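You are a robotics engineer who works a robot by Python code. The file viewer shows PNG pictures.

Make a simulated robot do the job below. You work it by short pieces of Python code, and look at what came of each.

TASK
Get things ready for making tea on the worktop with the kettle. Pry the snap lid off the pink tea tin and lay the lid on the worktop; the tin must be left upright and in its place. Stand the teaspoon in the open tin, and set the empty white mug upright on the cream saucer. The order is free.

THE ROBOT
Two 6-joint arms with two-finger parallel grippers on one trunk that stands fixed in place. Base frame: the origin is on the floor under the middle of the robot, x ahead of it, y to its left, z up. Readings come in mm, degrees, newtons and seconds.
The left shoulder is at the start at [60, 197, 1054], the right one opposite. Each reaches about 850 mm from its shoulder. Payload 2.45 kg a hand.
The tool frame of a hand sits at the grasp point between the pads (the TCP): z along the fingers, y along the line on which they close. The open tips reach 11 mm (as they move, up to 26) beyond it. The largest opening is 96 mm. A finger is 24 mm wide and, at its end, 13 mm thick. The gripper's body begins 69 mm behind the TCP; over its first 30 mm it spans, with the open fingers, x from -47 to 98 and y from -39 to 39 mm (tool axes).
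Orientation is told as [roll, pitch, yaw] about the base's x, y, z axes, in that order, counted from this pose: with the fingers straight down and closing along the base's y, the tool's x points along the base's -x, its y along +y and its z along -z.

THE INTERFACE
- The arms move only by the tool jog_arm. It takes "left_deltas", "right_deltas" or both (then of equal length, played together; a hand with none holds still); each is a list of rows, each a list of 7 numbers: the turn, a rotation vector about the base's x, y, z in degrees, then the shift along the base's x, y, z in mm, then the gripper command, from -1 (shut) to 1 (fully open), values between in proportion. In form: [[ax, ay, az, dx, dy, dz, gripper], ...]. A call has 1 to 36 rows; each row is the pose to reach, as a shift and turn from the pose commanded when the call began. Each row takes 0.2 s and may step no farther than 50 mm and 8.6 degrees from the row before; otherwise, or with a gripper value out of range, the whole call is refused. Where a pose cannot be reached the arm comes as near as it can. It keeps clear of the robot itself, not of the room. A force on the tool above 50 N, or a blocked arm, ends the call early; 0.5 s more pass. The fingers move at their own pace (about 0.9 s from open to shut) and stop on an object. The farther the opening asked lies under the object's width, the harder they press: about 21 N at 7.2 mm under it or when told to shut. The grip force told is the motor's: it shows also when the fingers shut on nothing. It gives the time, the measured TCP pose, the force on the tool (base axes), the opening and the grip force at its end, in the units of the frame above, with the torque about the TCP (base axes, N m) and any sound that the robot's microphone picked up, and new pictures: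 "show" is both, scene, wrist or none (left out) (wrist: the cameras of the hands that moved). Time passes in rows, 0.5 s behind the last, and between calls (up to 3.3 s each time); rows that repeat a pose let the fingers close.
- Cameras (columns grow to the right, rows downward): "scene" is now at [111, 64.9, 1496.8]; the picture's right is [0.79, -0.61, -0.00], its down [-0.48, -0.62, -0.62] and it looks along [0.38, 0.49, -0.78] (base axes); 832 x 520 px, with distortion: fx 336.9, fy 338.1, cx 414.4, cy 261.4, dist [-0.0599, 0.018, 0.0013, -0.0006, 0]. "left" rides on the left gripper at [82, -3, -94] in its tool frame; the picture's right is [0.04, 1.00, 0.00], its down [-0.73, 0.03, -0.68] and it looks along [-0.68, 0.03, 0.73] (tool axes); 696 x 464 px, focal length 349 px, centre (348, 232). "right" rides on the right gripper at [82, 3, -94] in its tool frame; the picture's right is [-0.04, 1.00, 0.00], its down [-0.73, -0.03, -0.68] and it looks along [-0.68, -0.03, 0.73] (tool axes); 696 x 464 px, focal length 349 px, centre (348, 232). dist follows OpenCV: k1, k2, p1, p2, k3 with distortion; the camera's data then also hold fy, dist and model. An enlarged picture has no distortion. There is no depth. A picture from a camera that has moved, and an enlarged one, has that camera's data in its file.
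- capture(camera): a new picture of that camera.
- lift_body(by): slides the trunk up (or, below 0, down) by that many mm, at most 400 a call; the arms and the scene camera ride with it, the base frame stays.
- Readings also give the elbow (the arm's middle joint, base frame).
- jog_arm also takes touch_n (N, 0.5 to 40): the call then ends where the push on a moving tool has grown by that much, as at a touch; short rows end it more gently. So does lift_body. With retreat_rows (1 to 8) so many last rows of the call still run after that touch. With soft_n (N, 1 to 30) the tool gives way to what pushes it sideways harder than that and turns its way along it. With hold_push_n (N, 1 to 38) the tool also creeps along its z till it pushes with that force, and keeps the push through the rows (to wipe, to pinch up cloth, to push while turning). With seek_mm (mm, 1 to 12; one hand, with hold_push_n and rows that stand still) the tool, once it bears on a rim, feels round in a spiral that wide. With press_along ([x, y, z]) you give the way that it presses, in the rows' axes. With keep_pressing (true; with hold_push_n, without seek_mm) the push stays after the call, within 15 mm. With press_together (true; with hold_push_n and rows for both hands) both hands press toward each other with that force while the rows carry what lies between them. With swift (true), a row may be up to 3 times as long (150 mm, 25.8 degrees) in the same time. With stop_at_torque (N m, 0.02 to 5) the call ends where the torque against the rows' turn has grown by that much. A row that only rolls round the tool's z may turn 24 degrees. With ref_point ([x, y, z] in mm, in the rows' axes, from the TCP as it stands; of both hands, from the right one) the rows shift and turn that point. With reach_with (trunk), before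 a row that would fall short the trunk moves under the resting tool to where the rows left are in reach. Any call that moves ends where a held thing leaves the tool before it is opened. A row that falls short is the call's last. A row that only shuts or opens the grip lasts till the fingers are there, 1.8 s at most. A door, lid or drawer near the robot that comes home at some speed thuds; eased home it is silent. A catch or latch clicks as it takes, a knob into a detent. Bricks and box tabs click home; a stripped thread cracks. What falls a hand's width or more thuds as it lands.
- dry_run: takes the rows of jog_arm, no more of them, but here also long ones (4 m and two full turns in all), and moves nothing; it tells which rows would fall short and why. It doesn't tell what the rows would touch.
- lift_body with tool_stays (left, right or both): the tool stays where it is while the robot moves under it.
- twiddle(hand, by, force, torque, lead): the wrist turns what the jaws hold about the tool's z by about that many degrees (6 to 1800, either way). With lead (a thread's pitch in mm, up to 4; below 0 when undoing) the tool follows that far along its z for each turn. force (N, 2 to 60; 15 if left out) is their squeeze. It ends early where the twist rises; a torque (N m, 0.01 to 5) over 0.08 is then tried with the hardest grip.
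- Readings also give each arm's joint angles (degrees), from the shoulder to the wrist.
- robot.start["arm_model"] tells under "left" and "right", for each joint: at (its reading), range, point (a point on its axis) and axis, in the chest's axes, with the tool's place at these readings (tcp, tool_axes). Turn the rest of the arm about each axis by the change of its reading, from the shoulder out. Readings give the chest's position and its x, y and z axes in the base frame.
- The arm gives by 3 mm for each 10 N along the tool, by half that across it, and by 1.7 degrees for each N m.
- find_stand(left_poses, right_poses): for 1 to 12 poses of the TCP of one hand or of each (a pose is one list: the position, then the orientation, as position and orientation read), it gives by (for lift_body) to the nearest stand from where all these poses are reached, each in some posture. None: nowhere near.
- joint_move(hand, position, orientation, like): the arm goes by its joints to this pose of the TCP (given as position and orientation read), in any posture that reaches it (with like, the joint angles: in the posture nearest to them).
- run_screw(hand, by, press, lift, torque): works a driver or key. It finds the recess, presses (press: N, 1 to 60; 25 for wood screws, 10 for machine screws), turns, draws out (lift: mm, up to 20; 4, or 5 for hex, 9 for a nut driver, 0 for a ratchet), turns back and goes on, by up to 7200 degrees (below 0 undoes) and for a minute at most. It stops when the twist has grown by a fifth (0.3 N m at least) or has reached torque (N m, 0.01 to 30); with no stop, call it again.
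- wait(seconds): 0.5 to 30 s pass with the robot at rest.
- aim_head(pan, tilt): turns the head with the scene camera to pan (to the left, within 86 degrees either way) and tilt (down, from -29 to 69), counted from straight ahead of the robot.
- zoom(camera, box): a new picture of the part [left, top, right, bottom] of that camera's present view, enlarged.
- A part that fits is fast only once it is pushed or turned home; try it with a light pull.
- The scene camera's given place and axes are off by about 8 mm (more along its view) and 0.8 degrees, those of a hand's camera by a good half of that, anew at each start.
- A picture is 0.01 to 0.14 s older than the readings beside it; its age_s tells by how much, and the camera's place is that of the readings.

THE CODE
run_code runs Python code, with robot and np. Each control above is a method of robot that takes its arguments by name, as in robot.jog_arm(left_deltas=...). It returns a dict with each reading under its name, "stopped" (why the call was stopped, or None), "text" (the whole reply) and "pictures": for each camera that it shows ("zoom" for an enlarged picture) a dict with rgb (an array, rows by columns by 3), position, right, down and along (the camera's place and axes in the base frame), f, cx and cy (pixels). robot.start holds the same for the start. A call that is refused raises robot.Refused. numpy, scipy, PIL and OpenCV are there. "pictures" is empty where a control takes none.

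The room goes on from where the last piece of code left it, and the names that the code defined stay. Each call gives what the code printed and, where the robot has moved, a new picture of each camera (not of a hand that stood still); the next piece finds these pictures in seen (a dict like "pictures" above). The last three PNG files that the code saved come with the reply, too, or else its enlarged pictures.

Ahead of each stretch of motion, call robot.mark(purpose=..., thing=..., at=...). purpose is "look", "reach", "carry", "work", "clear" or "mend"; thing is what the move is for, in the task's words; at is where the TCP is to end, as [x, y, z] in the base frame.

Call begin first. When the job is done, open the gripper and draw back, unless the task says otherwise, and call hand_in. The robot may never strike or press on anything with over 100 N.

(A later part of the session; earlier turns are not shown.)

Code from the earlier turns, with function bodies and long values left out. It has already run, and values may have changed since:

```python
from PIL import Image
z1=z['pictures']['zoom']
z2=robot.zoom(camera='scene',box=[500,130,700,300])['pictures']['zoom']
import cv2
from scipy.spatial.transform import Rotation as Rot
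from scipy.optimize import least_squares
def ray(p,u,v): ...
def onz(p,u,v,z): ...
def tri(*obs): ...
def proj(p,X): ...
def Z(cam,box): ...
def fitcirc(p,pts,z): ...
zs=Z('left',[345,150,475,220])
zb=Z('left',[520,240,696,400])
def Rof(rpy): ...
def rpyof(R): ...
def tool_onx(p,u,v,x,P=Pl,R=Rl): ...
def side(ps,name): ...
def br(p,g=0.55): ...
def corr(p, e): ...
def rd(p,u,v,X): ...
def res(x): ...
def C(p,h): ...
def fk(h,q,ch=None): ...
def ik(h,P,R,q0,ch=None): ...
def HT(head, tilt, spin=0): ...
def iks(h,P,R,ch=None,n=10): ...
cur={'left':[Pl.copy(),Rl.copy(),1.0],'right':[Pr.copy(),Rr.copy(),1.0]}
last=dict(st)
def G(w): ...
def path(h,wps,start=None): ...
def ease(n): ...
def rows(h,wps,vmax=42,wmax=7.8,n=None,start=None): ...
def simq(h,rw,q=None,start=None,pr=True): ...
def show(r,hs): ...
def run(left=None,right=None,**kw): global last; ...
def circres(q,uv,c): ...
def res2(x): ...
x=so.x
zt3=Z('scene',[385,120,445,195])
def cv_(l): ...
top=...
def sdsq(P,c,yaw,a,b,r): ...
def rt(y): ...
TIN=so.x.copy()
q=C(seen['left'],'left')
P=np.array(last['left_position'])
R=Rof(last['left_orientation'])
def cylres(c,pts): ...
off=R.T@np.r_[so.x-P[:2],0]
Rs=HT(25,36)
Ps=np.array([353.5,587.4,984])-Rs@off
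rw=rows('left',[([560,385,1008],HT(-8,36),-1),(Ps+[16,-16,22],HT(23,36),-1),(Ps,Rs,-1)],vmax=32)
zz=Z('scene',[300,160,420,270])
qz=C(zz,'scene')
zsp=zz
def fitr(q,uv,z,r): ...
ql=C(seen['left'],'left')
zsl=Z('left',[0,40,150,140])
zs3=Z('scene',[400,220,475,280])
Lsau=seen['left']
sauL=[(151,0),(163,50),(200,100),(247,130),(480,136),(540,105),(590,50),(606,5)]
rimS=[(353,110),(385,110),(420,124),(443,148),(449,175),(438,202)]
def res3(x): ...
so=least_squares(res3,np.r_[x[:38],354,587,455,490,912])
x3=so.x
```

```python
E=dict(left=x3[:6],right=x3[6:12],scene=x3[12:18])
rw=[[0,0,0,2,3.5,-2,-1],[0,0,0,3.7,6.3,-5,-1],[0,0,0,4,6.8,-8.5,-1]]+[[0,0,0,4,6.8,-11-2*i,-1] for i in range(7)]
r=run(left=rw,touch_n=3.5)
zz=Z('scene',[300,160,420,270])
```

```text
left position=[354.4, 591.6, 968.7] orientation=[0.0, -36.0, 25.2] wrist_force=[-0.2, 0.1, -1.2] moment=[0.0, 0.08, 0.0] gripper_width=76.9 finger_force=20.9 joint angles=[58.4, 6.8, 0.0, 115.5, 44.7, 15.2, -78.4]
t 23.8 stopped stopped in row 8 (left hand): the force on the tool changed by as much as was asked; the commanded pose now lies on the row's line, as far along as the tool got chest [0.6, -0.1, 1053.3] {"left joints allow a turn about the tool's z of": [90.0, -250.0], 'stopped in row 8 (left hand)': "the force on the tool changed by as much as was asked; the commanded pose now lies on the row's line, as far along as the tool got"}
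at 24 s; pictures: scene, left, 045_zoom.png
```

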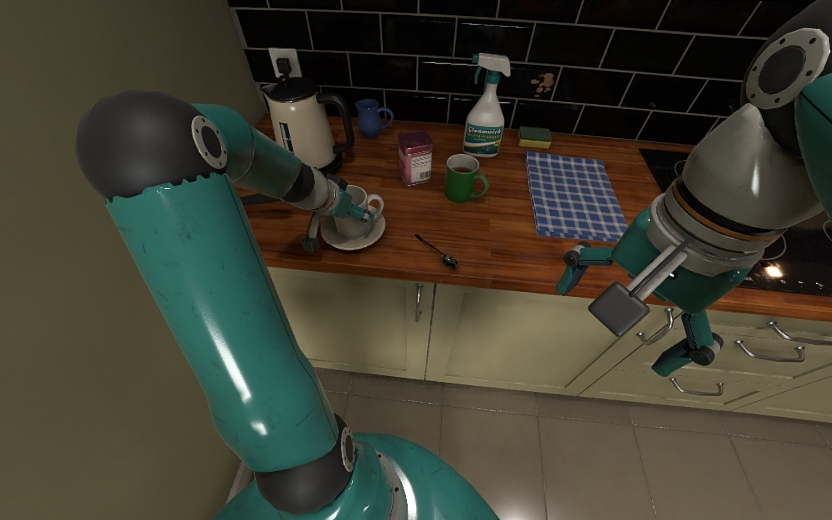

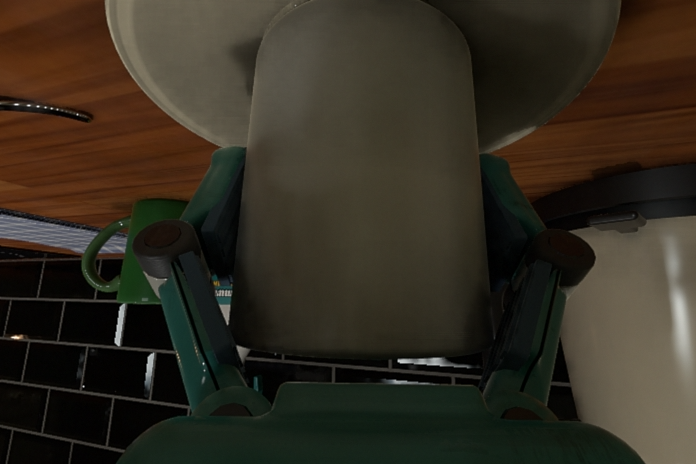

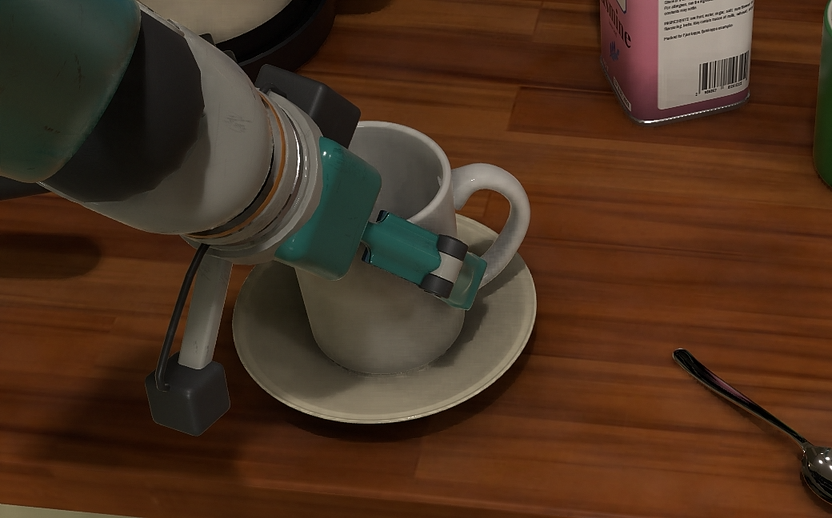

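```python
qt=C(zt3,'scene');so=least_squares(rt,TIN);TIN=so.x.copy();print(TIN,so.fun.std())
gr=[(509,222),(520,203),(550,196),(580,203),(594,225),(580,244),(550,250),(522,241)]
gl=[(134,225),(120,198),(60,195),(0,210),(40,277),(100,262)]
for z in (1000,1003,1006): print(z,fitcirc(C(z1,'scene'),gr,z),fitcirc(C(zb,'left'),gl,z))
gm=fitcirc(C(z1,'scene'),gr,1003.5)[0]
hd=np.array([np.cos(np.radians(TIN[2])),np.sin(np.radians(TIN[2]))]);lt=np.array([hd[1],-hd[0]])
print((gm-TIN[:2])@hd,(gm-TIN[:2])@lt)
Rt=HT(TIN[2],46);Pt=np.r_[TIN[:2]-10*hd,972.]
pre=Pt-50*Rt[:,2]+[0,0,28]
s1=[cur['left'][0],cur['left'][1],1]
rwA=rows('left',[([324,577,1036],Rs,1),([430,570,1075],HT(42,28),1),([548,585,1062],HT(68,42),1),(pre,Rt,1)],start=s1)
simq('left',rwA,start=s1);print(robot.dry_run(left_deltas=rwA)['text'])
```

```text
[599.62 669.04  70.8   37.76  37.45  10.88 116.49  98.73   0.24] 0.3815845321972464
1000 (array([646.4, 540. ]), np.float64(42.1), 1.25) (array([649. , 539.4]), np.float64(39.7), 1.38)
1003 (array([643.1, 537.1]), np.float64(41.8), 1.24) (array([644.4, 537.2]), np.float64(39.2), 1.36)
1006 (array([639.9, 534.2]), np.float64(41.5), 1.23) (array([639.8, 535.1]), np.float64(38.8), 1.35)
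-110.93704188942583 84.1424669201435
[351. 591. 973.] [ 59.   6.   0. 116.  45.  16. -79.] 0.0
[342. 588. 984.] [ 59.   4.   0. 116.  42.  17. -76.] 0.0
[ 332.  584. 1002.] [ 60.   1.   0. 117.  38.  20. -73.] 0.0
[ 325.  580. 1023.] [ 60.  -2.   0. 117.  33.  23. -67.] 0.0
[ 326.  576. 1041.] [ 59.  -4.   0. 116.  27.  25. -60.] 0.0
[ 351.  573. 1057.] [ 52.  -4.   0. 111.   6.  27. -33.] 0.0
[ 390.  571. 1069.] [ 43.   1.   0. 103. -14.  33.  -3.] 0.0
[ 427.  570. 1075.] [ 36.   6.   0.  95. -25.  40.  15.] 0.0
[ 455.  571. 1074.] [ 32.  10.   0.  91. -33.  42.  29.] 0.0
[ 483.  573. 1072.] [ 28.  14.   0.  88. -43.  43.  45.] 0.0
[ 509.  576. 1069.] [ 25.  19.   0.  85. -53.  45.  60.] 0.0
[ 533.  581. 1065.] [ 23.  23.   0.  81. -61.  48.  71.] 0.0
[ 554.  587. 1060.] [ 22.  28.   0.  76. -65.  50.  76.] 0.0
[ 568.  601. 1051.] [ 23.  32.   0.  71. -66.  50.  78.] 0.0
[ 578.  614. 1042.] [ 24.  35.   0.  67. -67.  50.  78.] 0.0
[ 583.  623. 1037.] [ 24.  37.   0.  65. -67.  49.  77.] 0.0
[ 585.  626. 1035.] [ 25.  38.   0.  64. -67.  49.  77.] 0.0
every row is in reach
at 24 s; pictures: scene
```

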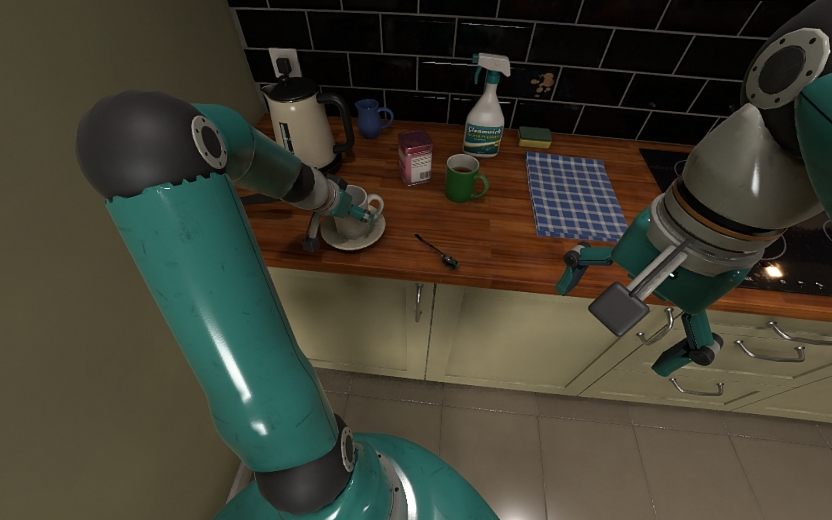

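```python
robot.mark(purpose='clear',thing='white mug',at=cur['left'][0].tolist())
r=run(left=[[0,0,0,0,0,0,1]])
robot.mark(purpose='reach',thing='pink tea tin',at=Pt.tolist())
rwA=rows('left',[([324,577,1038],HT(25,34),1),([425,570,1078],HT(42,27),1),([548,585,1062],HT(68,42),1),(pre,Rt,1)],n=20)
r=run(left=rwA)
zl4=Z('left',[200,0,520,260])
zz=Z('scene',[300,160,420,270])
```

```text
left position=[353.8, 590.4, 968.3] orientation=[0.0, -36.0, 25.2] wrist_force=[-0.7, -0.2, -0.6] moment=[0.01, 0.01, 0.02] gripper_width=95.6 finger_force=0.1 joint angles=[58.4, 6.8, 0.0, 115.7, 45.0, 15.1, -78.7]
t 24.6 stopped None chest [0.5, -0.2, 1053.3] {'left_mean force': [-0.12, -0.18, -0.26], 'right_mean force': [-0.11, 0.16, 0.27], "left joints allow a turn about the tool's z of": [90.0, -250.0]}
left position=[583.5, 625.6, 1033.6] orientation=[0.2, -46.0, 70.5] wrist_force=[0.3, 0.6, -0.2] moment=[0.02, 0.0, -0.01] gripper_width=95.6 finger_force=0.1 joint angles=[24.6, 37.1, 0.0, 64.6, -67.2, 49.2, 76.7]
t 29.0 stopped None chest [0.6, -0.2, 1053.3] {"left joints allow a turn about the tool's z of": [250.0, -90.0]}
at 29 s; pictures: scene, left, 051_zoom.png, 052_zoom.png
```

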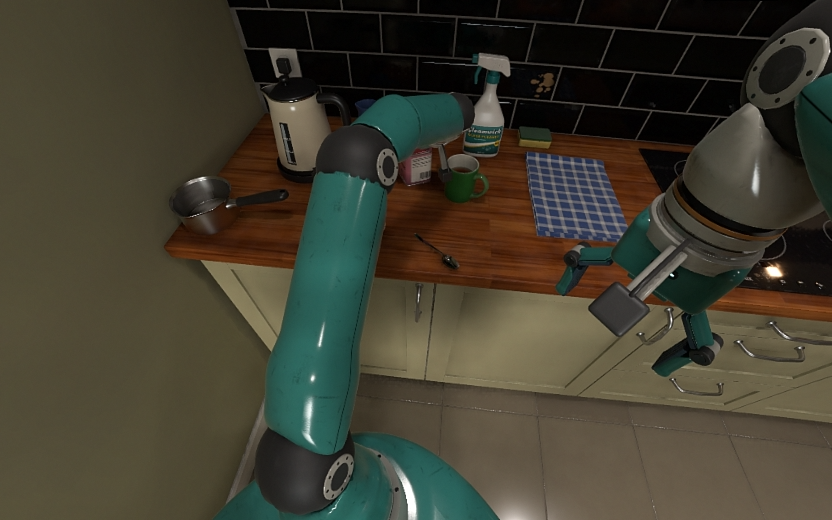

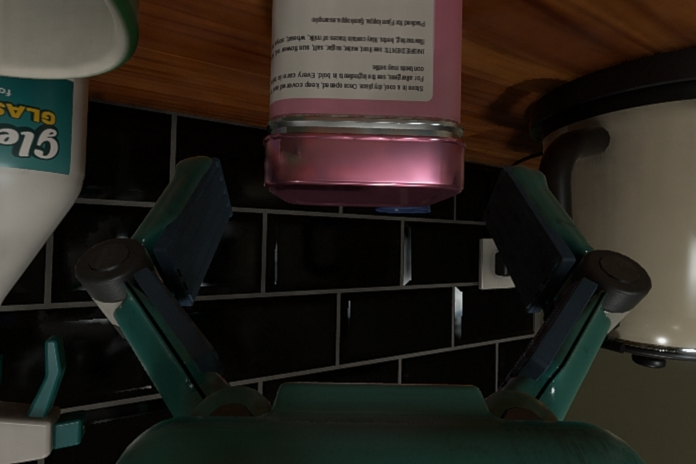

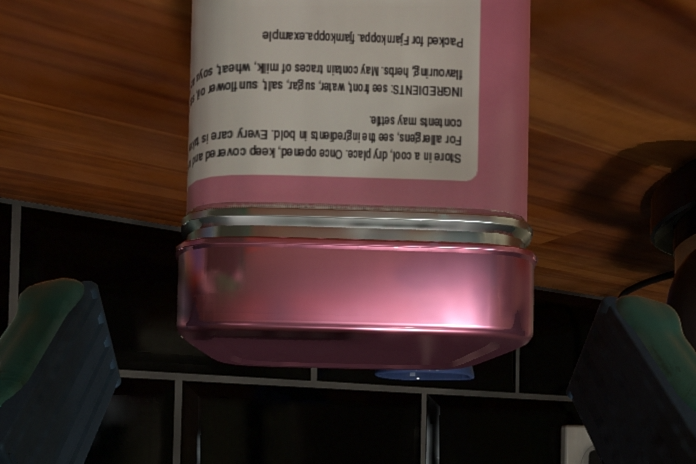

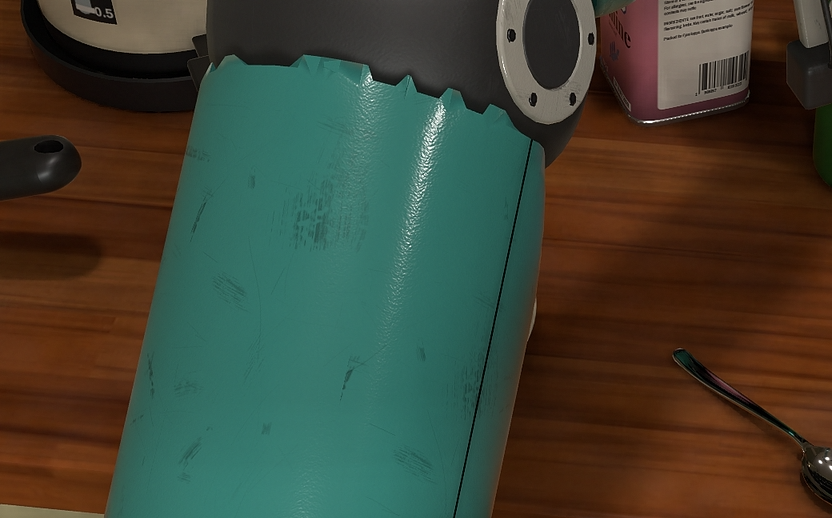

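```python
def sq(c,yaw,a,r,z,n=12):
    pts=[]
    for k in range(4):
        an=np.radians(yaw+90*k);cc=np.array(c)+np.sqrt(2)*(a-r)*np.array([np.cos(an+np.pi/4),np.sin(an+np.pi/4)])
        for t in np.linspace(0,np.pi/2,n): pts.append(np.r_[cc+r*np.array([np.cos(an+t),np.sin(an+t)]),z])
    return np.array(pts)
def over(p,curves,name,g=.7):
    im=br(p,g)['rgb'].copy()
    for X in curves: cv2.polylines(im,[(proj(p,X)*16).astype(np.int32)],True,(0,255,0),1,cv2.LINE_AA,4)
    Image.fromarray(im).save(name)
q4=C(zl4,'left')
def r4(y):
    c=y[:2];a,zt_,zb_,yaw=y[2:]
    U=proj(q4,sq(c,yaw,a,10.5,zt_-1));V=proj(q4,sq(c,yaw,a+.6,11,zb_));W=proj(q4,sq(c,yaw,a-1,10,zt_))
    f=lambda l,z:np.array([onz(qt,u,v,z) for u,v in l])
    return np.r_[U[:,0].min()-178,U[:,0].max()-534,W[:,1].max()-368,U[:,1].min()-323,V[:,1].min()-237,V[:,0].min()-176,V[:,0].max()-537,sdsq(f(top,zt_),c,yaw,a,a,10.5)*.5,(a-37.3)*10]
so=least_squares(r4,[599,669,37.3,1024,1006,71]);print(so.x,so.fun);T4=so.x
over(q4,[sq(T4[:2],T4[5],T4[2],10.5,T4[3]),sq(T4[:2],T4[5],T4[2]+.6,11,T4[4])],'a.png')
ql=C(seen['left'],'left')
print('green',[((onz(ql,u,v,1003.5)[:2]-T4[:2])@np.c_[hd,lt]) for u,v in [(138,30),(130,55),(90,76),(130,0)]])
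print((np.array(last['left_position'])[:2]-T4[:2])@np.c_[hd,lt])
```

```text
[ 595.72  665.32   37.45 1025.96 1008.36   68.23] [ 0.02 -1.23  1.6   0.63  0.01  0.7  -0.21 -0.41  0.51  1.75  1.98  1.5
  0.39  0.78  0.98 -0.23 -1.25 -0.57 -1.35 -1.54 -0.68  1.46]
green [array([-89.06,  49.06]), array([-79.17,  56.47]), array([-67.9 ,  73.29]), array([-97.99,  45.35])]
[-41.53   1.52]
at 29 s; pictures: a.png
```

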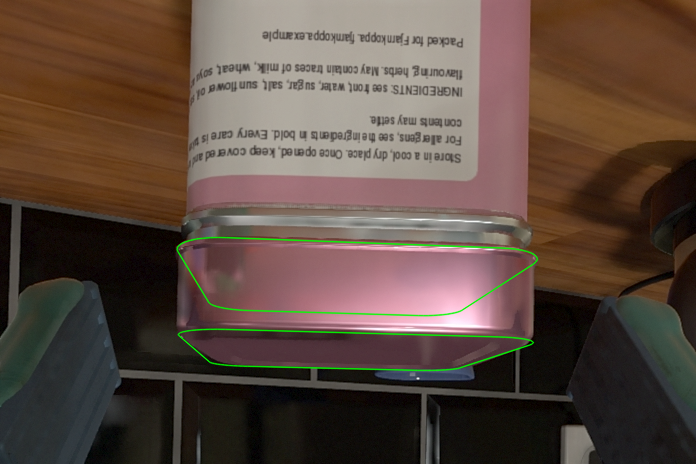

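```python
cur['left'][0]=np.array(last['left_position']);cur['left'][1]=Rof(last['left_orientation'])
Rt=HT(70.5,46);Pt=np.r_[T4[:2]-11*hd,973.5]
rw=rows('left',[(Pt-22*Rt[:,2]+[0,0,6],Rt,1),(Pt,Rt,1)],n=7)
rw+=[rw[-1][:6]+[-1]]
r=run(left=rw)
```

```text
left position=[591.2, 654.1, 975.6] orientation=[0.0, -46.3, 70.7] wrist_force=[0.5, 1.1, 0.3] moment=[0.07, -0.06, 0.01] gripper_width=73.7 finger_force=21.2 joint angles=[28.6, 44.4, 0.0, 60.2, -69.7, 44.4, 78.9]
t 31.9 stopped None chest [0.7, -0.1, 1053.3] {"left joints allow a turn about the tool's z of": [250.0, -90.0]}
at 32 s; pictures: scene, left
```

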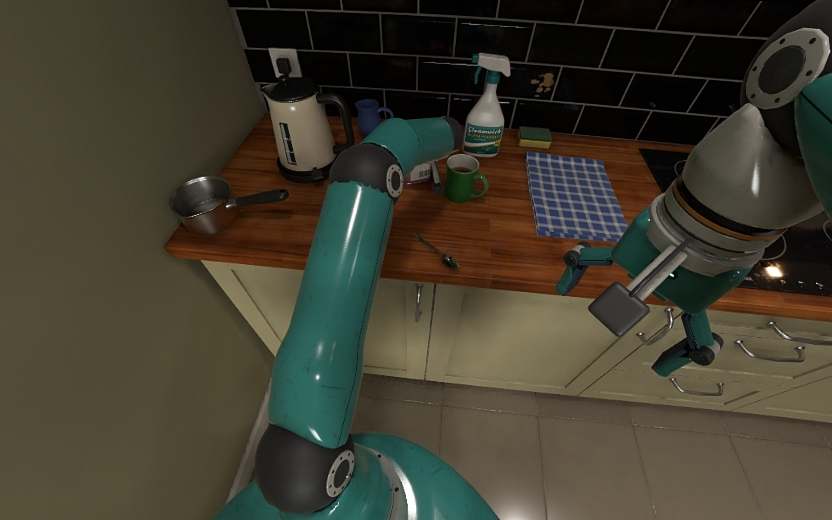

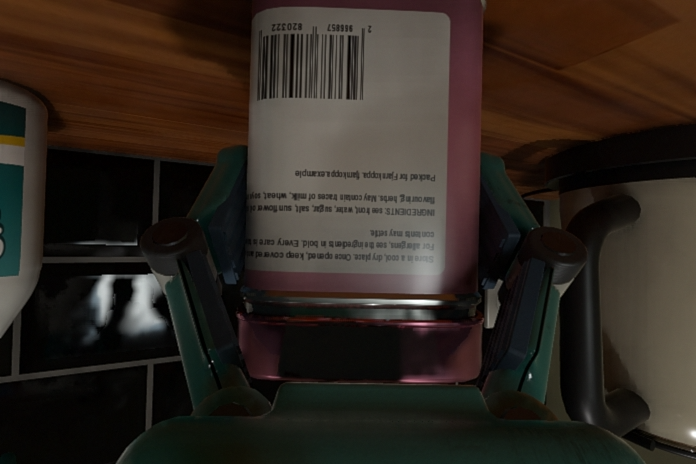

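```python
Phome=np.array(last['left_position']);Rhome=Rof(last['left_orientation']);Lhome=seen['left']
for h in ('left','right'): cur[h][0]=np.array(last[h+'_position']);cur[h][1]=Rof(last[h+'_orientation'])
print('edge',[onz(C(z1,'scene'),u,v,909).round(0) for u,v in [(0,460),(200,476),(400,494)]],[onz(C(z2,'scene'),u,v,909).round(0) for u,v in [(0,443),(200,462)]])
Ch=np.array([545,325.]);HL=-88
def hv(a): return np.array([np.cos(np.radians(a)),np.sin(np.radians(a))])
def tinpose(c,head,z): return (np.r_[np.array(c)-12*hv(head),z],HT(head,46.3),-1)
wl=[tinpose([592,661],70.7,1020),tinpose([558,625],50,1046),tinpose([522,545],0,1048),tinpose([528,420],-55,1030),tinpose(Ch+[0,6],HL+2,998),tinpose(Ch,HL,984)]
rwl=rows('left',wl,n=32)
Rlid=HT(HL+180,42);Plid=np.r_[Ch,1030.]
rwr=rows('right',[([450,160,1160],HT(50,20),1),(Plid-60*Rlid[:,2],Rlid,1)],n=32)
V=np.array([[0]*7]+rwl);rr=Rot.from_rotvec(V[:,:3],degrees=True);print(np.degrees((rr[1:]*rr[:-1].inv()).magnitude()).max(),np.linalg.norm(np.diff(V[:,3:6],axis=0),axis=1).max())
simq('left',rwl[1::2]);print();simq('right',rwr[3::4])
for z in (0,-10,25): print(iks('right',Plid+[0,0,z],Rlid,n=3))
ex=rows('right',[(Plid,Rlid,1)],n=1)
print(robot.dry_run(left_deltas=rwl+[rwl[-1]],right_deltas=rwr+ex)['text'])
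```

```text
edge [array([125., 672., 909.]), array([252., 549., 909.]), array([375., 427., 909.])] [array([470., 336., 909.]), array([571., 234., 909.])]
7.9909531580405995 21.976214207103023
[591. 654. 984.] [ 28.  44.   0.  60. -69.  45.  78.] 0.0
[ 590.  652. 1007.] [ 28.  42.   0.  59. -67.  47.  75.] 0.0
[ 584.  646. 1027.] [ 27.  39.   0.  62. -66.  47.  74.] 0.0
[ 562.  628. 1043.] [ 29.  29.   0.  77. -67.  35.  69.] 0.0
[ 542.  606. 1047.] [ 32.  21.   0.  89. -61.  21.  53.] 0.0
[ 526.  586. 1047.] [ 37.  16.   0.  95. -18.  12.  -0.] 0.0
[ 514.  565. 1048.] [ 41.  14.   0.  96.  32.  20. -62.] 0.0
[ 510.  540. 1048.] [ 44.  15.   0.  93.  40.  33. -82.] 0.0
[ 512.  510. 1045.] [ 44.  18.   0.  89.  40.  46. -93.] 0.0
[ 515.  477. 1040.] [  43.   22.    0.   83.   37.   58. -100.] 0.0
[ 519.  442. 1033.] [  40.   26.    0.   78.   34.   68. -106.] 0.0
[ 527.  403. 1024.] [  36.   32.    0.   71.   30.   77. -111.] 0.0
[ 539.  366. 1013.] [  31.   38.    0.   64.   26.   84. -115.] 0.0
[ 544.  346. 1001.] [  29.   42.    0.   61.   25.   87. -118.] 0.0
[545. 339. 989.] [  28.   43.    0.   61.   24.   88. -119.] 0.0
[545. 337. 984.] [  28.   44.    0.   61.   24.   87. -120.] 0.0

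[ 370.   80. 1209.] [-52.  32.   0.  67. -13.  96.  48.] 0.0
[ 389.   97. 1199.] [-52.  33.   0.  68. -16.  90.  36.] 0.0
[ 417.  124. 1183.] [-51.  35.   0.  69. -16.  80.  20.] 0.0
[ 446.  155. 1163.] [-49.  37.   0.  69. -14.  70.   3.] 0.0
[ 477.  192. 1139.] [-46.  43.   0.  66.  -7.  61. -16.] 0.0
[ 511.  236. 1109.] [-42.  52.   0.  57.   6.  57. -40.] 0.0
[ 537.  272. 1084.] [-38.  65.   0.  38.  16.  64. -56.] 0.0
[ 546.  285. 1075.] [-38.  74.   0.  23.  19.  72. -58.] 0.0
[]
[]
[]
right hand would fall short: row 15, 16, 17, 18, 19, 20, 21, 22, 23, 24, 25, 26, 27, 28, 29, 30, 31, 32, 33 (row 15: the arm would meet the robot's body; short by 6.0 mm and 2.0 degrees; no clear posture reaches the last pose from here; with reach_with the robot looks for a place from which the rows are in reach)
at 32 s; pictures: scene
```

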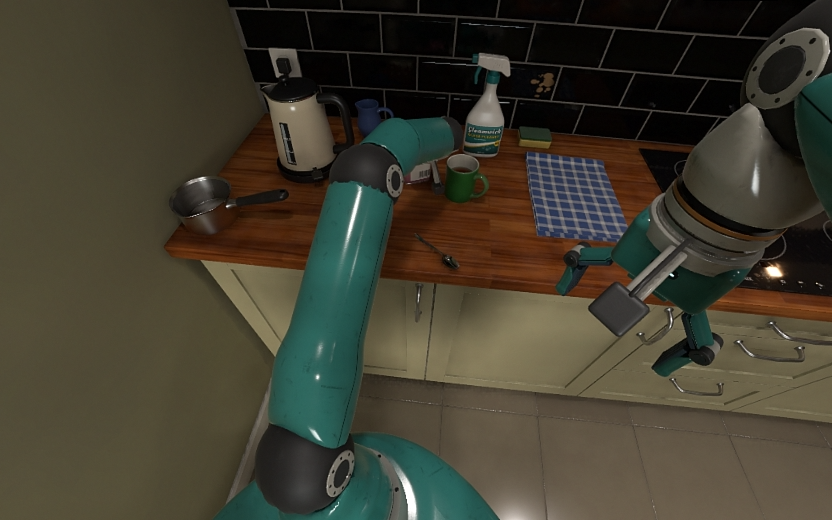

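```python
for c in ([540,328],[560,308],[580,290]):
  for HL in (-90,-100,-108):
    ql_,e=ik('left',*tinpose(c,HL,976)[:2],[28,44,0,61,24,87,-120])
    o=[]
    for th in (46,52):
        qr_,e2=ik('right',np.r_[c,1030.],HT(HL+180,th),[-38,65,0,38,16,64,-56]);qr2,e3=ik('right',np.r_[c,1055.],HT(HL+180,th),qr_)
        o+=[qr_.round(0),round(e2),qr2[3].round(0)]
    print(c,HL,ql_.round(0),round(e),*o)
```

```text
[540, 328] -90 [  28.   45.    0.   60.   23.   89. -122.] 0 [-39.  77.   0.  30.  23.  59. -61.] 0 18.0 [-37.  72.   0.  41.  33.  51. -70.] 0 37.0
[540, 328] -100 [  27.   51.    0.   47.   20.  100. -125.] 0 [-41.  69.   0.  47.  21.  44. -53.] 0 42.0 [-39.  66.   0.  55.  32.  36. -65.] 0 52.0
[540, 328] -108 [  25.   58.    0.   34.   17.  110. -128.] 0 [-43.  66.   0.  54.  15.  35. -42.] 0 51.0 [-41.  63.   0.  62.  28.  26. -56.] 0 59.0
[560, 308] -90 [  26.   47.    0.   57.   24.   88. -119.] 0 [-36.  79.   0.  22.  23.  64. -61.] 0 13.0 [-35.  73.   0.  37.  32.  54. -71.] 0 32.0
[560, 308] -100 [  24.   55.    0.   42.   20.  101. -122.] 0 [-38.  69.   0.  44.  21.  46. -55.] 0 40.0 [-37.  67.   0.  53.  32.  39. -66.] 0 50.0
[560, 308] -108 [  23.   65.    0.   21.   19.  115. -123.] 0 [-40.  66.   0.  53.  16.  37. -45.] 0 49.0 [-39.  63.   0.  61.  29.  29. -59.] 0 58.0
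[580, 290] -90 [  23.   50.    0.   52.   24.   89. -116.] 0 [-34.  83.   0.  13.  23.  69. -61.] 3 13.0 [-33.  76.   0.  30.  31.  59. -70.] 0 21.0
[580, 290] -100 [  22.   59.    0.   34.   21.  103. -118.] 0 [-36.  71.   0.  40.  21.  50. -56.] 0 35.0 [-34.  68.   0.  49.  32.  42. -67.] 0 46.0
[580, 290] -108 [  21.   68.    0.   16.   20.  115. -120.] 7 [-37.  67.   0.  50.  17.  40. -48.] 0 46.0 [-36.  64.   0.  58.  29.  31. -60.] 0 55.0
at 32 s; pictures: none, as the robot has not moved
```

```python
Ch=np.array([550,322.]);HL=-97
wl=[tinpose([592,661],70.7,1020),tinpose([558,625],50,1046),tinpose([522,545],0,1048),tinpose([528,420],-58,1030),tinpose(Ch+[0,6],HL+2,998),tinpose(Ch,HL,984)]
rwl=rows('left',wl,n=32)
Rlid=HT(HL+180,47);Plid=np.r_[Ch,1030.]
print(robot.dry_run(left_deltas=rwl)['text'])
for mid in ([450,160,1160],[490,150,1160],[520,140,1160]):
    rwr=rows('right',[(mid,HT(50,22),1),(Plid-60*Rlid[:,2],Rlid,1)],n=32)
    ex=rows('right',[(Plid,Rlid,1)],n=1)
    print(mid,robot.dry_run(right_deltas=rwr+ex)['text'])
    print(mid,robot.dry_run(left_deltas=rwl+[rwl[-1]],right_deltas=rwr+ex)['text'])
    simq('right',rwr[7::8]+ex)
```

```text
every row is in reach
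[450, 160, 1160] right hand would fall short: row 18, 19, 20, 21, 22, 23, 24, 25, 26, 27, 28, 29, 30, 31, 32, 33 (row 18: the arm would meet the robot's body; short by 6.0 mm and 2.0 degrees; no clear posture reaches the last pose from here; it does with the tool turned by [30.0, -4.0, 0.0] degrees about the base axes; with reach_with the robot looks for a place from which the rows are in reach)
[450, 160, 1160] right hand would fall short: row 18, 19, 20, 21, 22, 23, 24, 25, 26, 27, 28, 29, 30, 31, 32, 33 (row 18: the arm would meet the robot's body; short by 6.0 mm and 2.0 degrees; no clear posture reaches the last pose from here; it does with the tool turned by [30.0, -4.0, 0.0] degrees about the base axes; with reach_with the robot looks for a place from which the rows are in reach)
[ 387.   94. 1202.] [-52.  33.   0.  68. -16.  91.  36.] 0.0
[ 441.  150. 1166.] [-49.  36.   0.  72. -15.  68.   6.] 0.0
[ 507.  229. 1110.] [-42.  47.   0.  68.   5.  47. -34.] 0.0
[ 545.  278. 1071.] [-37.  61.   0.  54.  24.  47. -60.] 0.0
[ 550.  322. 1030.] [-39.  71.   0.  42.  23.  48. -58.] 0.0
[490, 150, 1160] right hand would fall short: row 13, 14, 15, 16, 17, 18, 19, 20, 21, 22, 23, 24, 25, 26, 27, 28, 29, 30, 31, 32, 33 (row 13: the arm would meet the robot's body; short by 10.0 mm and 4.0 degrees; no clear posture reaches the last pose from here; it does with the tool turned by [30.0, -4.0, 0.0] degrees about the base axes; with reach_with the robot looks for a place from which the rows are in reach)
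[490, 150, 1160] right hand would fall short: row 13, 14, 15, 16, 17, 18, 19, 20, 21, 22, 23, 24, 25, 26, 27, 28, 29, 30, 31, 32, 33 (row 13: the arm would meet the robot's body; short by 10.0 mm and 4.0 degrees; no clear posture reaches the last pose from here; it does with the tool turned by [30.0, -4.0, 0.0] degrees about the base axes; with reach_with the robot looks for a place from which the rows are in reach)
[ 409.   89. 1202.] [-50.  35.   0.  64. -16.  92.  33.] 0.0
[ 482.  141. 1166.] [-45.  40.   0.  63. -14.  71.   1.] 0.0
[ 529.  223. 1110.] [-40.  50.   0.  62.   5.  50. -36.] 0.0
[ 545.  278. 1071.] [-37.  61.   0.  54.  24.  47. -60.] 0.0
[ 550.  322. 1030.] [-39.  71.   0.  42.  23.  48. -58.] 0.0
[520, 140, 1160] right hand would fall short: row 10, 11, 12, 13, 14, 15, 16, 17, 18, 19, 20, 26, 27, 28, 29, 30, 31, 32, 33 (row 10: the arm would meet the robot's body; short by 15.0 mm and 4.0 degrees; no clear posture reaches the last pose from here; it does with the tool turned by [30.0, -4.0, 0.0] degrees about the base axes; with reach_with the robot looks for a place from which the rows are in reach)
[520, 140, 1160] right hand would fall short: row 10, 11, 12, 13, 14, 15, 16, 17, 18, 19, 20, 26, 27, 28, 29, 30, 31, 32, 33 (row 10: the arm would meet the robot's body; short by 15.0 mm and 4.0 degrees; no clear posture reaches the last pose from here; it does with the tool turned by [30.0, -4.0, 0.0] degrees about the base axes; with reach_with the robot looks for a place from which the rows are in reach)
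[ 428.   84. 1202.] [-48.  37.   0.  60. -16.  93.  31.] 0.0
[ 514.  131. 1166.] [-42.  44.   0.  55. -13.  75.  -3.] 0.0
[ 540.  216. 1110.] [-39.  51.   0.  60.   6.  52. -37.] 0.0
[ 545.  278. 1071.] [-37.  61.   0.  54.  24.  47. -60.] 0.0
[ 550.  322. 1030.] [-39.  71.   0.  42.  23.  48. -58.] 0.0
at 32 s; pictures: scene
```

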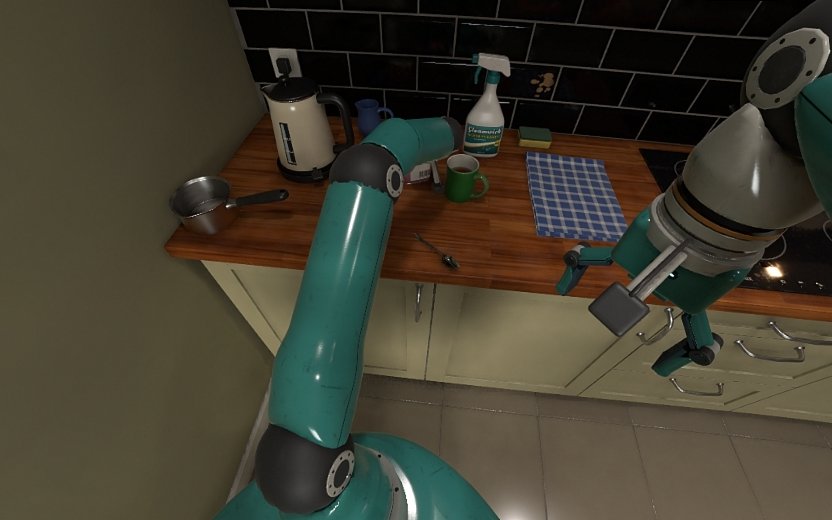

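```python
ch=np.array(last['chest position'])
def rowq(h,q):
    P,R,_=fk(h,q,ch)
    return list(Rot.from_matrix(R@cur[h][1].T).as_rotvec(degrees=True))+list(P-cur[h][0])+[cur[h][2]]
lim={}
import re,time
t0=time.time()
for j2 in (40,50,60,70,80,90):
    j4=max(130-1.2*j2,20)
    qs=[[-35,30,0,70,0,70,20],[-15,j2,0,j4,10,50,-20]]+[[-15-1.5*i,j2,0,j4,10,50,-20] for i in range(1,28)]
    t=robot.dry_run(right_deltas=[rowq('right',q) for q in qs])['text']
    m=re.search(r'row (\d+)',t);lim[j2]=qs[int(m.group(1))-1][0] if m else None
    print(j2,lim[j2],t[t.find('('):][:90],round(time.time()-t0))
```

```text
40 -46.5 (row 23: the arm would meet the robot's body; short by 14.0 mm and 2.0 degrees; no clear p 0
50 -40.5 (row 19: the arm would meet the robot's body; short by 10.0 mm and 1.0 degrees; no clear p 1
60 -36.0 (row 16: the arm would meet the robot's body; short by 10.0 mm and 1.0 degrees; no clear p 2
70 -33.0 (row 14: the arm would meet the robot's body; short by 15.0 mm and 1.0 degrees; no clear p 3
80 -30.0 (row 12: the arm would meet the robot's body; short by 19.0 mm and 2.0 degrees; no clear p 5
90 -25.5 (row 9: the arm would meet the robot's body; short by 10.0 mm and 1.0 degrees; no clear po 7
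at 32 s; pictures: scene
```

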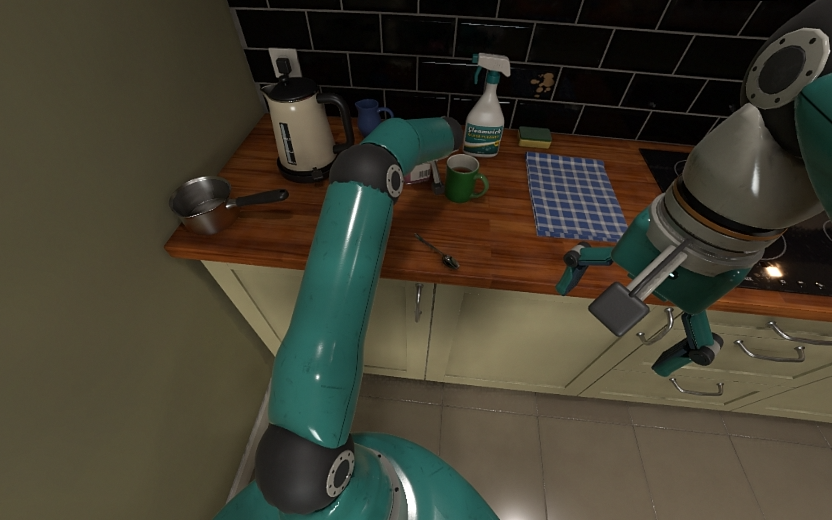

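```python
def marg(q): return q[0]-np.interp(q[1],[30,40,50,60,70,80,90],[-53,-44,-38.5,-34,-30.5,-27.5,-23.5])
for dz in (0,-80):
 for c in ([590,280],[620,250],[650,220],[680,190]):
  for HL in (-85,-92,-99):
    c_=ch+[0,0,dz]
    ql_,e=ik('left',*tinpose(c,HL,976)[:2],[28,44,0,61,24,87,-120],c_)
    o=[]
    for th in (50,58,66):
        qr_,e2=ik('right',np.r_[c-4*hv(HL+180),1030.],HT(HL+180,th),[-38,65,0,38,16,64,-56],c_)
        o+=[f"| th{th} e{e2:.0f} J4 {qr_[3]:.0f} m {marg(qr_):.1f}"]
    print(dz,c,HL,f"L e{e:.0f} J4 {ql_[3]:.0f} J6 {ql_[5]:.0f}",*o)
print([onz(C(seen['scene'],'scene'),u,v,909).round(0) for u,v in [(537,237),(622,241)]])
```

```text
0 [590, 280] -85 L e0 J4 57 J6 83 | th50 e7 J4 13 m -4.9 | th58 e0 J4 17 m -2.5 | th66 e0 J4 33 m 1.3
0 [590, 280] -92 L e0 J4 47 J6 92 | th50 e0 J4 31 m -2.9 | th58 e0 J4 43 m 0.3 | th66 e0 J4 50 m 2.6
0 [590, 280] -99 L e0 J4 32 J6 103 | th50 e0 J4 45 m -2.1 | th58 e0 J4 55 m 0.7 | th66 e0 J4 61 m 2.8
0 [620, 250] -85 L e0 J4 49 J6 84 | th50 e16 J4 13 m -1.1 | th58 e9 J4 13 m 0.5 | th66 e4 J4 13 m 1.7
0 [620, 250] -92 L e0 J4 35 J6 95 | th50 e3 J4 13 m -1.8 | th58 e0 J4 32 m 2.7 | th66 e0 J4 41 m 5.3
0 [620, 250] -99 L e6 J4 13 J6 109 | th50 e0 J4 37 m 0.7 | th58 e0 J4 48 m 3.8 | th66 e0 J4 54 m 6.0
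0 [650, 220] -85 L e0 J4 37 J6 87 | th50 e26 J4 13 m 2.6 | th58 e20 J4 13 m 4.1 | th66 e15 J4 13 m 5.3
0 [650, 220] -92 L e5 J4 13 J6 102 | th50 e13 J4 13 m 1.9 | th58 e5 J4 13 m 3.5 | th66 e0 J4 20 m 6.1
0 [650, 220] -99 L e18 J4 13 J6 104 | th50 e1 J4 13 m 1.1 | th58 e0 J4 36 m 6.1 | th66 e0 J4 45 m 8.6
0 [680, 190] -85 L e5 J4 13 J6 95 | th50 e38 J4 13 m 6.0 | th58 e33 J4 13 m 7.5 | th66 e29 J4 13 m 8.7
0 [680, 190] -92 L e19 J4 13 J6 97 | th50 e25 J4 13 m 5.5 | th58 e18 J4 13 m 7.0 | th66 e12 J4 13 m 8.2
0 [680, 190] -99 L e32 J4 13 J6 99 | th50 e12 J4 13 m 4.7 | th58 e3 J4 13 m 6.3 | th66 e0 J4 28 m 10.0
-80 [590, 280] -85 L e0 J4 49 J6 92 | th50 e21 J4 13 m -4.7 | th58 e11 J4 13 m -3.1 | th66 e3 J4 13 m -1.7
-80 [590, 280] -92 L e0 J4 35 J6 103 | th50 e9 J4 13 m -5.6 | th58 e0 J4 26 m -2.2 | th66 e0 J4 41 m 1.3
-80 [590, 280] -99 L e5 J4 16 J6 115 | th50 e0 J4 26 m -5.0 | th58 e0 J4 44 m -0.7 | th66 e0 J4 54 m 1.9
-80 [620, 250] -85 L e0 J4 39 J6 94 | th50 e29 J4 13 m -1.0 | th58 e20 J4 13 m 0.6 | th66 e13 J4 13 m 2.0
-80 [620, 250] -92 L e3 J4 13 J6 110 | th50 e16 J4 13 m -1.8 | th58 e6 J4 13 m -0.2 | th66 e0 J4 26 m 3.1
-80 [620, 250] -99 L e16 J4 13 J6 112 | th50 e5 J4 13 m -2.8 | th58 e0 J4 34 m 1.8 | th66 e0 J4 46 m 4.8
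-80 [650, 220] -85 L e1 J4 13 J6 103 | th50 e39 J4 13 m 2.5 | th58 e31 J4 13 m 4.1 | th66 e24 J4 13 m 5.4
-80 [650, 220] -92 L e15 J4 13 J6 105 | th50 e26 J4 13 m 1.8 | th58 e17 J4 13 m 3.4 | th66 e8 J4 13 m 4.8
-80 [650, 220] -99 L e28 J4 13 J6 107 | th50 e14 J4 13 m 0.9 | th58 e3 J4 13 m 2.6 | th66 e0 J4 34 m 6.8
-80 [680, 190] -85 L e14 J4 13 J6 98 | th50 e50 J4 13 m 5.9 | th58 e43 J4 13 m 7.5 | th66 e37 J4 13 m 8.8
-80 [680, 190] -92 L e28 J4 13 J6 100 | th50 e37 J4 13 m 5.3 | th58 e28 J4 13 m 6.8 | th66 e21 J4 13 m 8.2
-80 [680, 190] -99 L e42 J4 13 J6 102 | th50 e25 J4 13 m 4.4 | th58 e15 J4 13 m 6.1 | th66 e6 J4 13 m 7.5
[array([684., 310., 909.]), array([838., 174., 909.])]
at 32 s; pictures: none, as the robot has not moved
```

```python
Ch=np.array([608,265.]);HL=-94
wl=[tinpose([592,661],70.7,1020),tinpose([558,625],50,1046),tinpose([522,545],2,1048),tinpose([540,400],-55,1030),tinpose(Ch+[-4,7],HL+2,998),tinpose(Ch,HL,983)]
rwl=rows('left',wl,n=33)
Rlid=HT(HL+180,60);Plid=np.r_[Ch-2*hv(HL+180),1029.]
prer=Plid-65*Rlid[:,2]+[0,0,12]
rwr=rows('right',[([500,105,1160],HT(45,32),1),(prer,Rlid,1)],n=33)
ex=rows('right',[(Plid,Rlid,1)],n=1)+rows('right',[(Plid+[0,0,8],Rot.from_rotvec(np.r_[hv(HL+180),0]*10,degrees=True).as_matrix()@Rlid,1)],n=1)+rows('right',[(Plid+[0,0,24],Rlid,1)],n=1)
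print(robot.dry_run(left_deltas=rwl+[rwl[-1][:5]+[0,-1]]*3,right_deltas=rwr+ex)['text'])
q=np.array(last['right_joint angles'])
for a in rwr[2::3]+ex:
    q=simq('right',[a],q,pr=False);print(q.round(0),round(marg(q),1))
print(robot.dry_run(right_deltas=rwr[2::3]+ex+rows('right',[([660,210,1020],HT(60,60),1)],n=1)+rows('right',[([705,190,928],HT(45,60),1)],n=1))['text'])
V=np.array([[0]*7]+rwl);rr=Rot.from_rotvec(V[:,:3],degrees=True);print(np.degrees((rr[1:]*rr[:-1].inv()).magnitude()).max(),np.linalg.norm(np.diff(V[:,3:6],axis=0),axis=1).max())
def tinclear(rw,start):
    o=[]
    for a in rw:
        P=start[0]+a[3:6];R=Rot.from_rotvec(a[:3],degrees=True).as_matrix()@start[1];h=np.degrees(np.arctan2(R[1,2],R[0,2]));c=P[:2]+12*hv(h)
        o.append([sdsq(np.array([[640,535.]]),c,h,38,38,10)[0]-42,sdsq(np.array([[420,573.]]),c,h,38,38,10)[0]-10])
    return np.array(o).min(0)
print('clear',tinclear(rwl,cur['left']))
```

```text
every row is in reach
[-52.  31.   0.  68. -13.  96.  50.] 0.3
[-51.  31.   0.  69. -16.  91.  43.] 1.2
[-50.  29.   0.  73. -20.  82.  33.] 3.2
[-47.  28.   0.  78. -21.  69.  22.] 5.9
[-43.  28.   0.  82. -19.  57.  10.] 9.6
[-39.  30.   0.  84. -12.  46.  -6.] 13.9
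[-35.  34.   0.  83.   2.  38. -29.] 15.2
[-30.  41.   0.  77.  22.  37. -57.] 13.5
[-27.  50.   0.  68.  38.  43. -77.] 11.6
[-25.  58.   0.  58.  43.  50. -84.] 9.9
[-25.  61.   0.  54.  45.  53. -86.] 9.1
[-28.  72.   0.  42.  44.  51. -83.] 2.2
[-27.  80.   0.  24.  41.  64. -67.] 0.6
[-28.  71.   0.  39.  42.  53. -79.] 1.7
every row is in reach
8.249280181579975 32.08593011876274
clear [27.19 51.71]
at 32 s; pictures: scene
```

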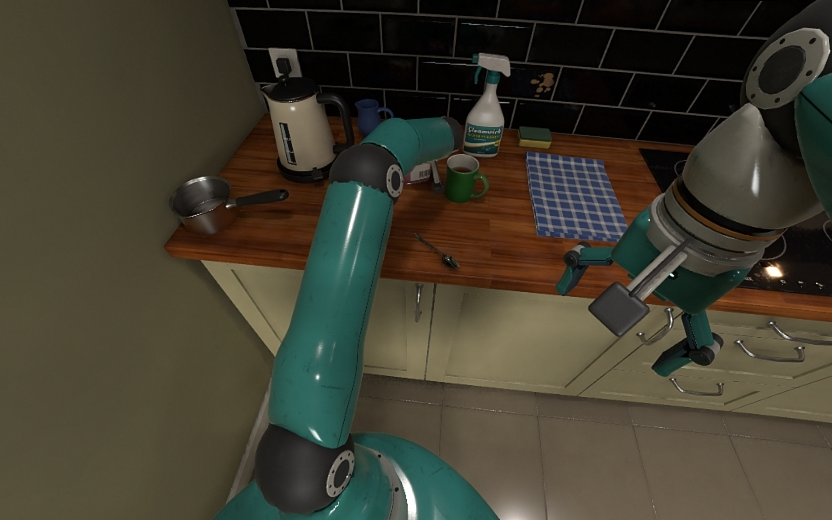

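```python
robot.mark(purpose='carry',thing='pink tea tin',at=tinpose(Ch,HL,976)[0].tolist())
r=run(left=rwl,right=rwr)
if not r['stopped']:
    r=run(left=[[0,0,0,0,0,-2.5*i,-1] for i in range(1,6)],touch_n=3.5)
zr5=Z('right',[190,0,510,240])
```

```text
left position=[611.1, 278.5, 981.1] orientation=[-0.3, -46.3, -93.8] wrist_force=[-0.7, -0.5, -2.1] moment=[0.05, -0.02, -0.02] gripper_width=73.7 finger_force=20.6 joint angles=[19.4, 60.4, 0.0, 31.7, 23.7, 99.5, -111.2]
right position=[605.1, 206.0, 1073.4] orientation=[0.3, -60.2, 85.8] wrist_force=[-0.5, 1.4, -0.4] moment=[0.03, -0.01, 0.0] gripper_width=95.8 finger_force=0.0 joint angles=[-24.6, 60.4, 0.0, 53.5, 44.6, 53.0, -85.8]
t 39.8 stopped None chest [1.9, -0.1, 1053.6] {"left joints allow a turn about the tool's z of": [60.0, -280.0], "right joints allow a turn about the tool's z of": [250.0, -80.0]}
left position=[610.2, 279.6, 975.3] orientation=[-0.2, -46.5, -94.0] wrist_force=[0.3, 0.0, -1.7] moment=[-0.05, -0.06, 0.01] gripper_width=73.7 finger_force=20.6 joint angles=[19.7, 60.9, 0.0, 31.6, 23.8, 99.2, -111.7]
t 41.2 stopped stopped in row 5 (left hand): the force on the tool changed by as much as was asked; the commanded pose now lies on the row's line, as far along as the tool got chest [1.6, -0.2, 1053.6] {"left joints allow a turn about the tool's z of": [60.0, -280.0], 'stopped in row 5 (left hand)': "the force on the tool changed by as much as was asked; the commanded pose now lies on the row's line, as far along as the tool got"}
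at 41 s; pictures: scene, right, left, 078_zoom.png
```

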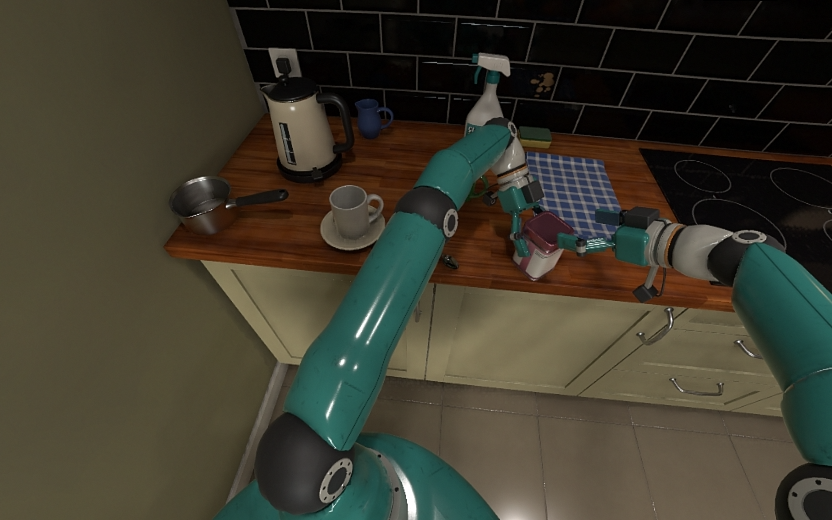

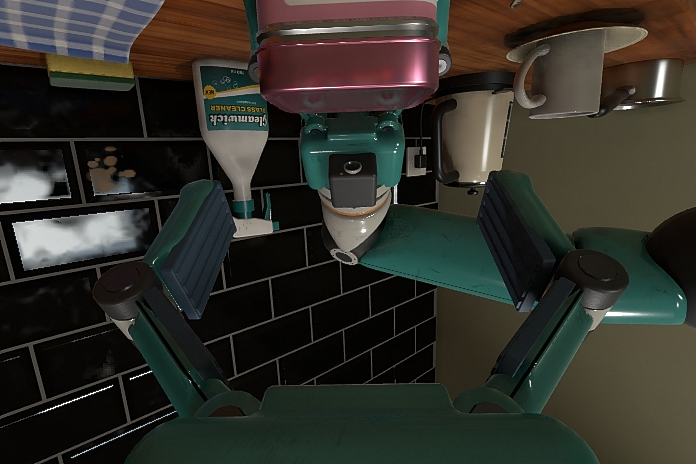

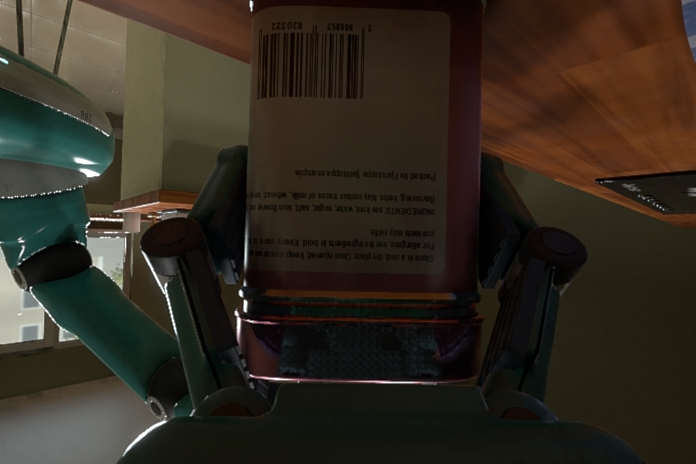

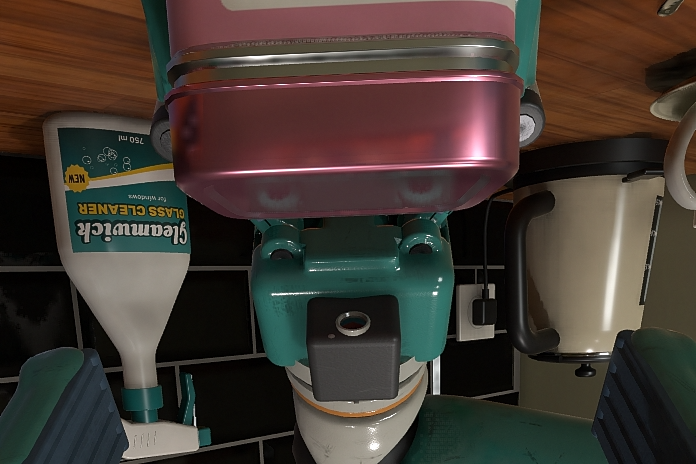

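```python
q5=C(zr5,'right')
def r5(y):
    c=y[:2];zt_=y[2];zb_=zt_-17.6;a=37.4;yaw=86
    U=proj(q5,sq(c,yaw,a,10.5,zt_-1));V=proj(q5,sq(c,yaw,a+.6,11,zb_));W=proj(q5,sq(c,yaw,a-1,10,zt_))
    return np.r_[U[:,0].min()-175,U[:,0].max()-519,W[:,1].max()-219,V[:,1].min()-70,V[:,0].min()-165,V[:,0].max()-525]
so=least_squares(r5,[609,267,1026]);print(so.x,so.fun);T5=so.x
print('from left',np.array(last['left_position'])[:2]+12*hv(HL))
over(q5,[sq(T5[:2],86,37.4,10.5,T5[2]),sq(T5[:2],86,38,11,T5[2]-17.6)],'a.png')
zz=Z('scene',[480,180,630,290])
over(C(zz,'scene'),[sq(T5[:2],86,37.4,10.5,T5[2]),sq(T5[:2],86,37.4,11,909)],'b.png')
```

```text
[ 611.45  267.9  1025.76] [ 0.11  0.75 -0.61  0.38 -0.28 -0.56]
from left [609.36 267.63]
at 41 s; pictures: a.png, b.png
```

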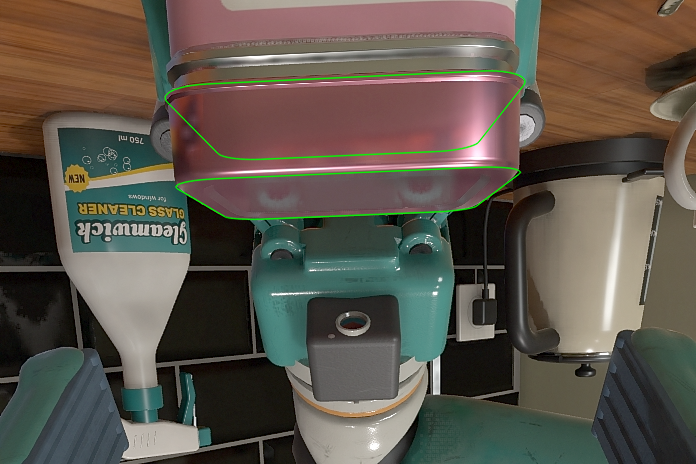

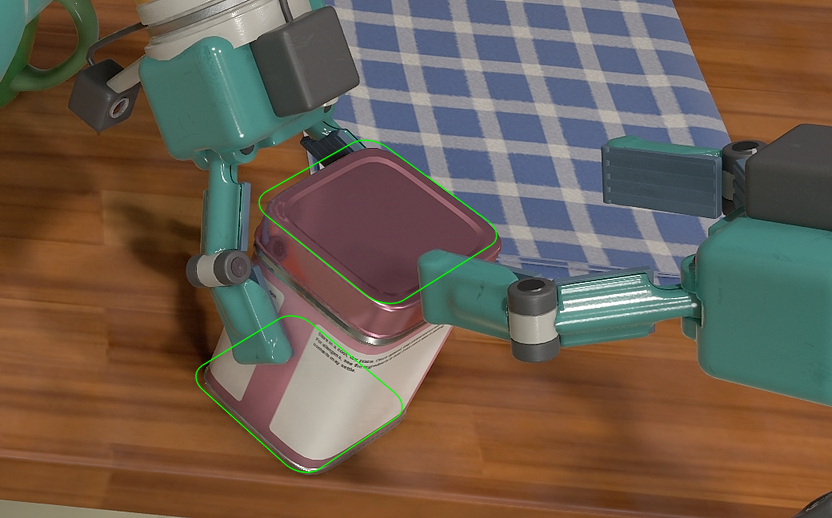

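```python
cur['right'][0]=np.array(last['right_position']);cur['right'][1]=Rof(last['right_orientation'])
Plid=np.array([610.4,264.3,1029.3])
robot.mark(purpose='reach',thing='snap lid',at=Plid.tolist())
rw=rows('right',[(Plid,Rlid,1)],n=7)
rw+=[rw[-1][:6]+[-1]]
r=run(right=rw);show(r,['left'])
zz=Z('scene',[480,180,630,290])
zr6=Z('right',[170,60,530,300])
```

```text
right position=[610.1, 264.7, 1031.4] orientation=[-0.2, -59.7, 86.2] wrist_force=[-0.6, -1.9, -0.9] moment=[0.01, 0.0, 0.04] gripper_width=81.9 finger_force=20.3 joint angles=[-28.0, 72.2, 0.0, 40.2, 42.8, 51.8, -81.5]
t 44.2 stopped None chest [1.9, 0.0, 1053.6] {"right joints allow a turn about the tool's z of": [250.0, -90.0]}
left position=[610.6, 279.5, 975.4] orientation=[-0.5, -46.4, -93.7] wrist_force=[2.0, 3.0, -0.9] moment=[-0.07, 0.05, 0.02] gripper_width=73.7 finger_force=20.8 joint angles=[19.7, 61.1, 0.0, 31.2, 23.8, 99.5, -111.4]
t 44.2 stopped None chest [1.9, 0.0, 1053.6] {"right joints allow a turn about the tool's z of": [250.0, -90.0]}
at 44 s; pictures: scene, right, 082_zoom.png, 083_zoom.png
```

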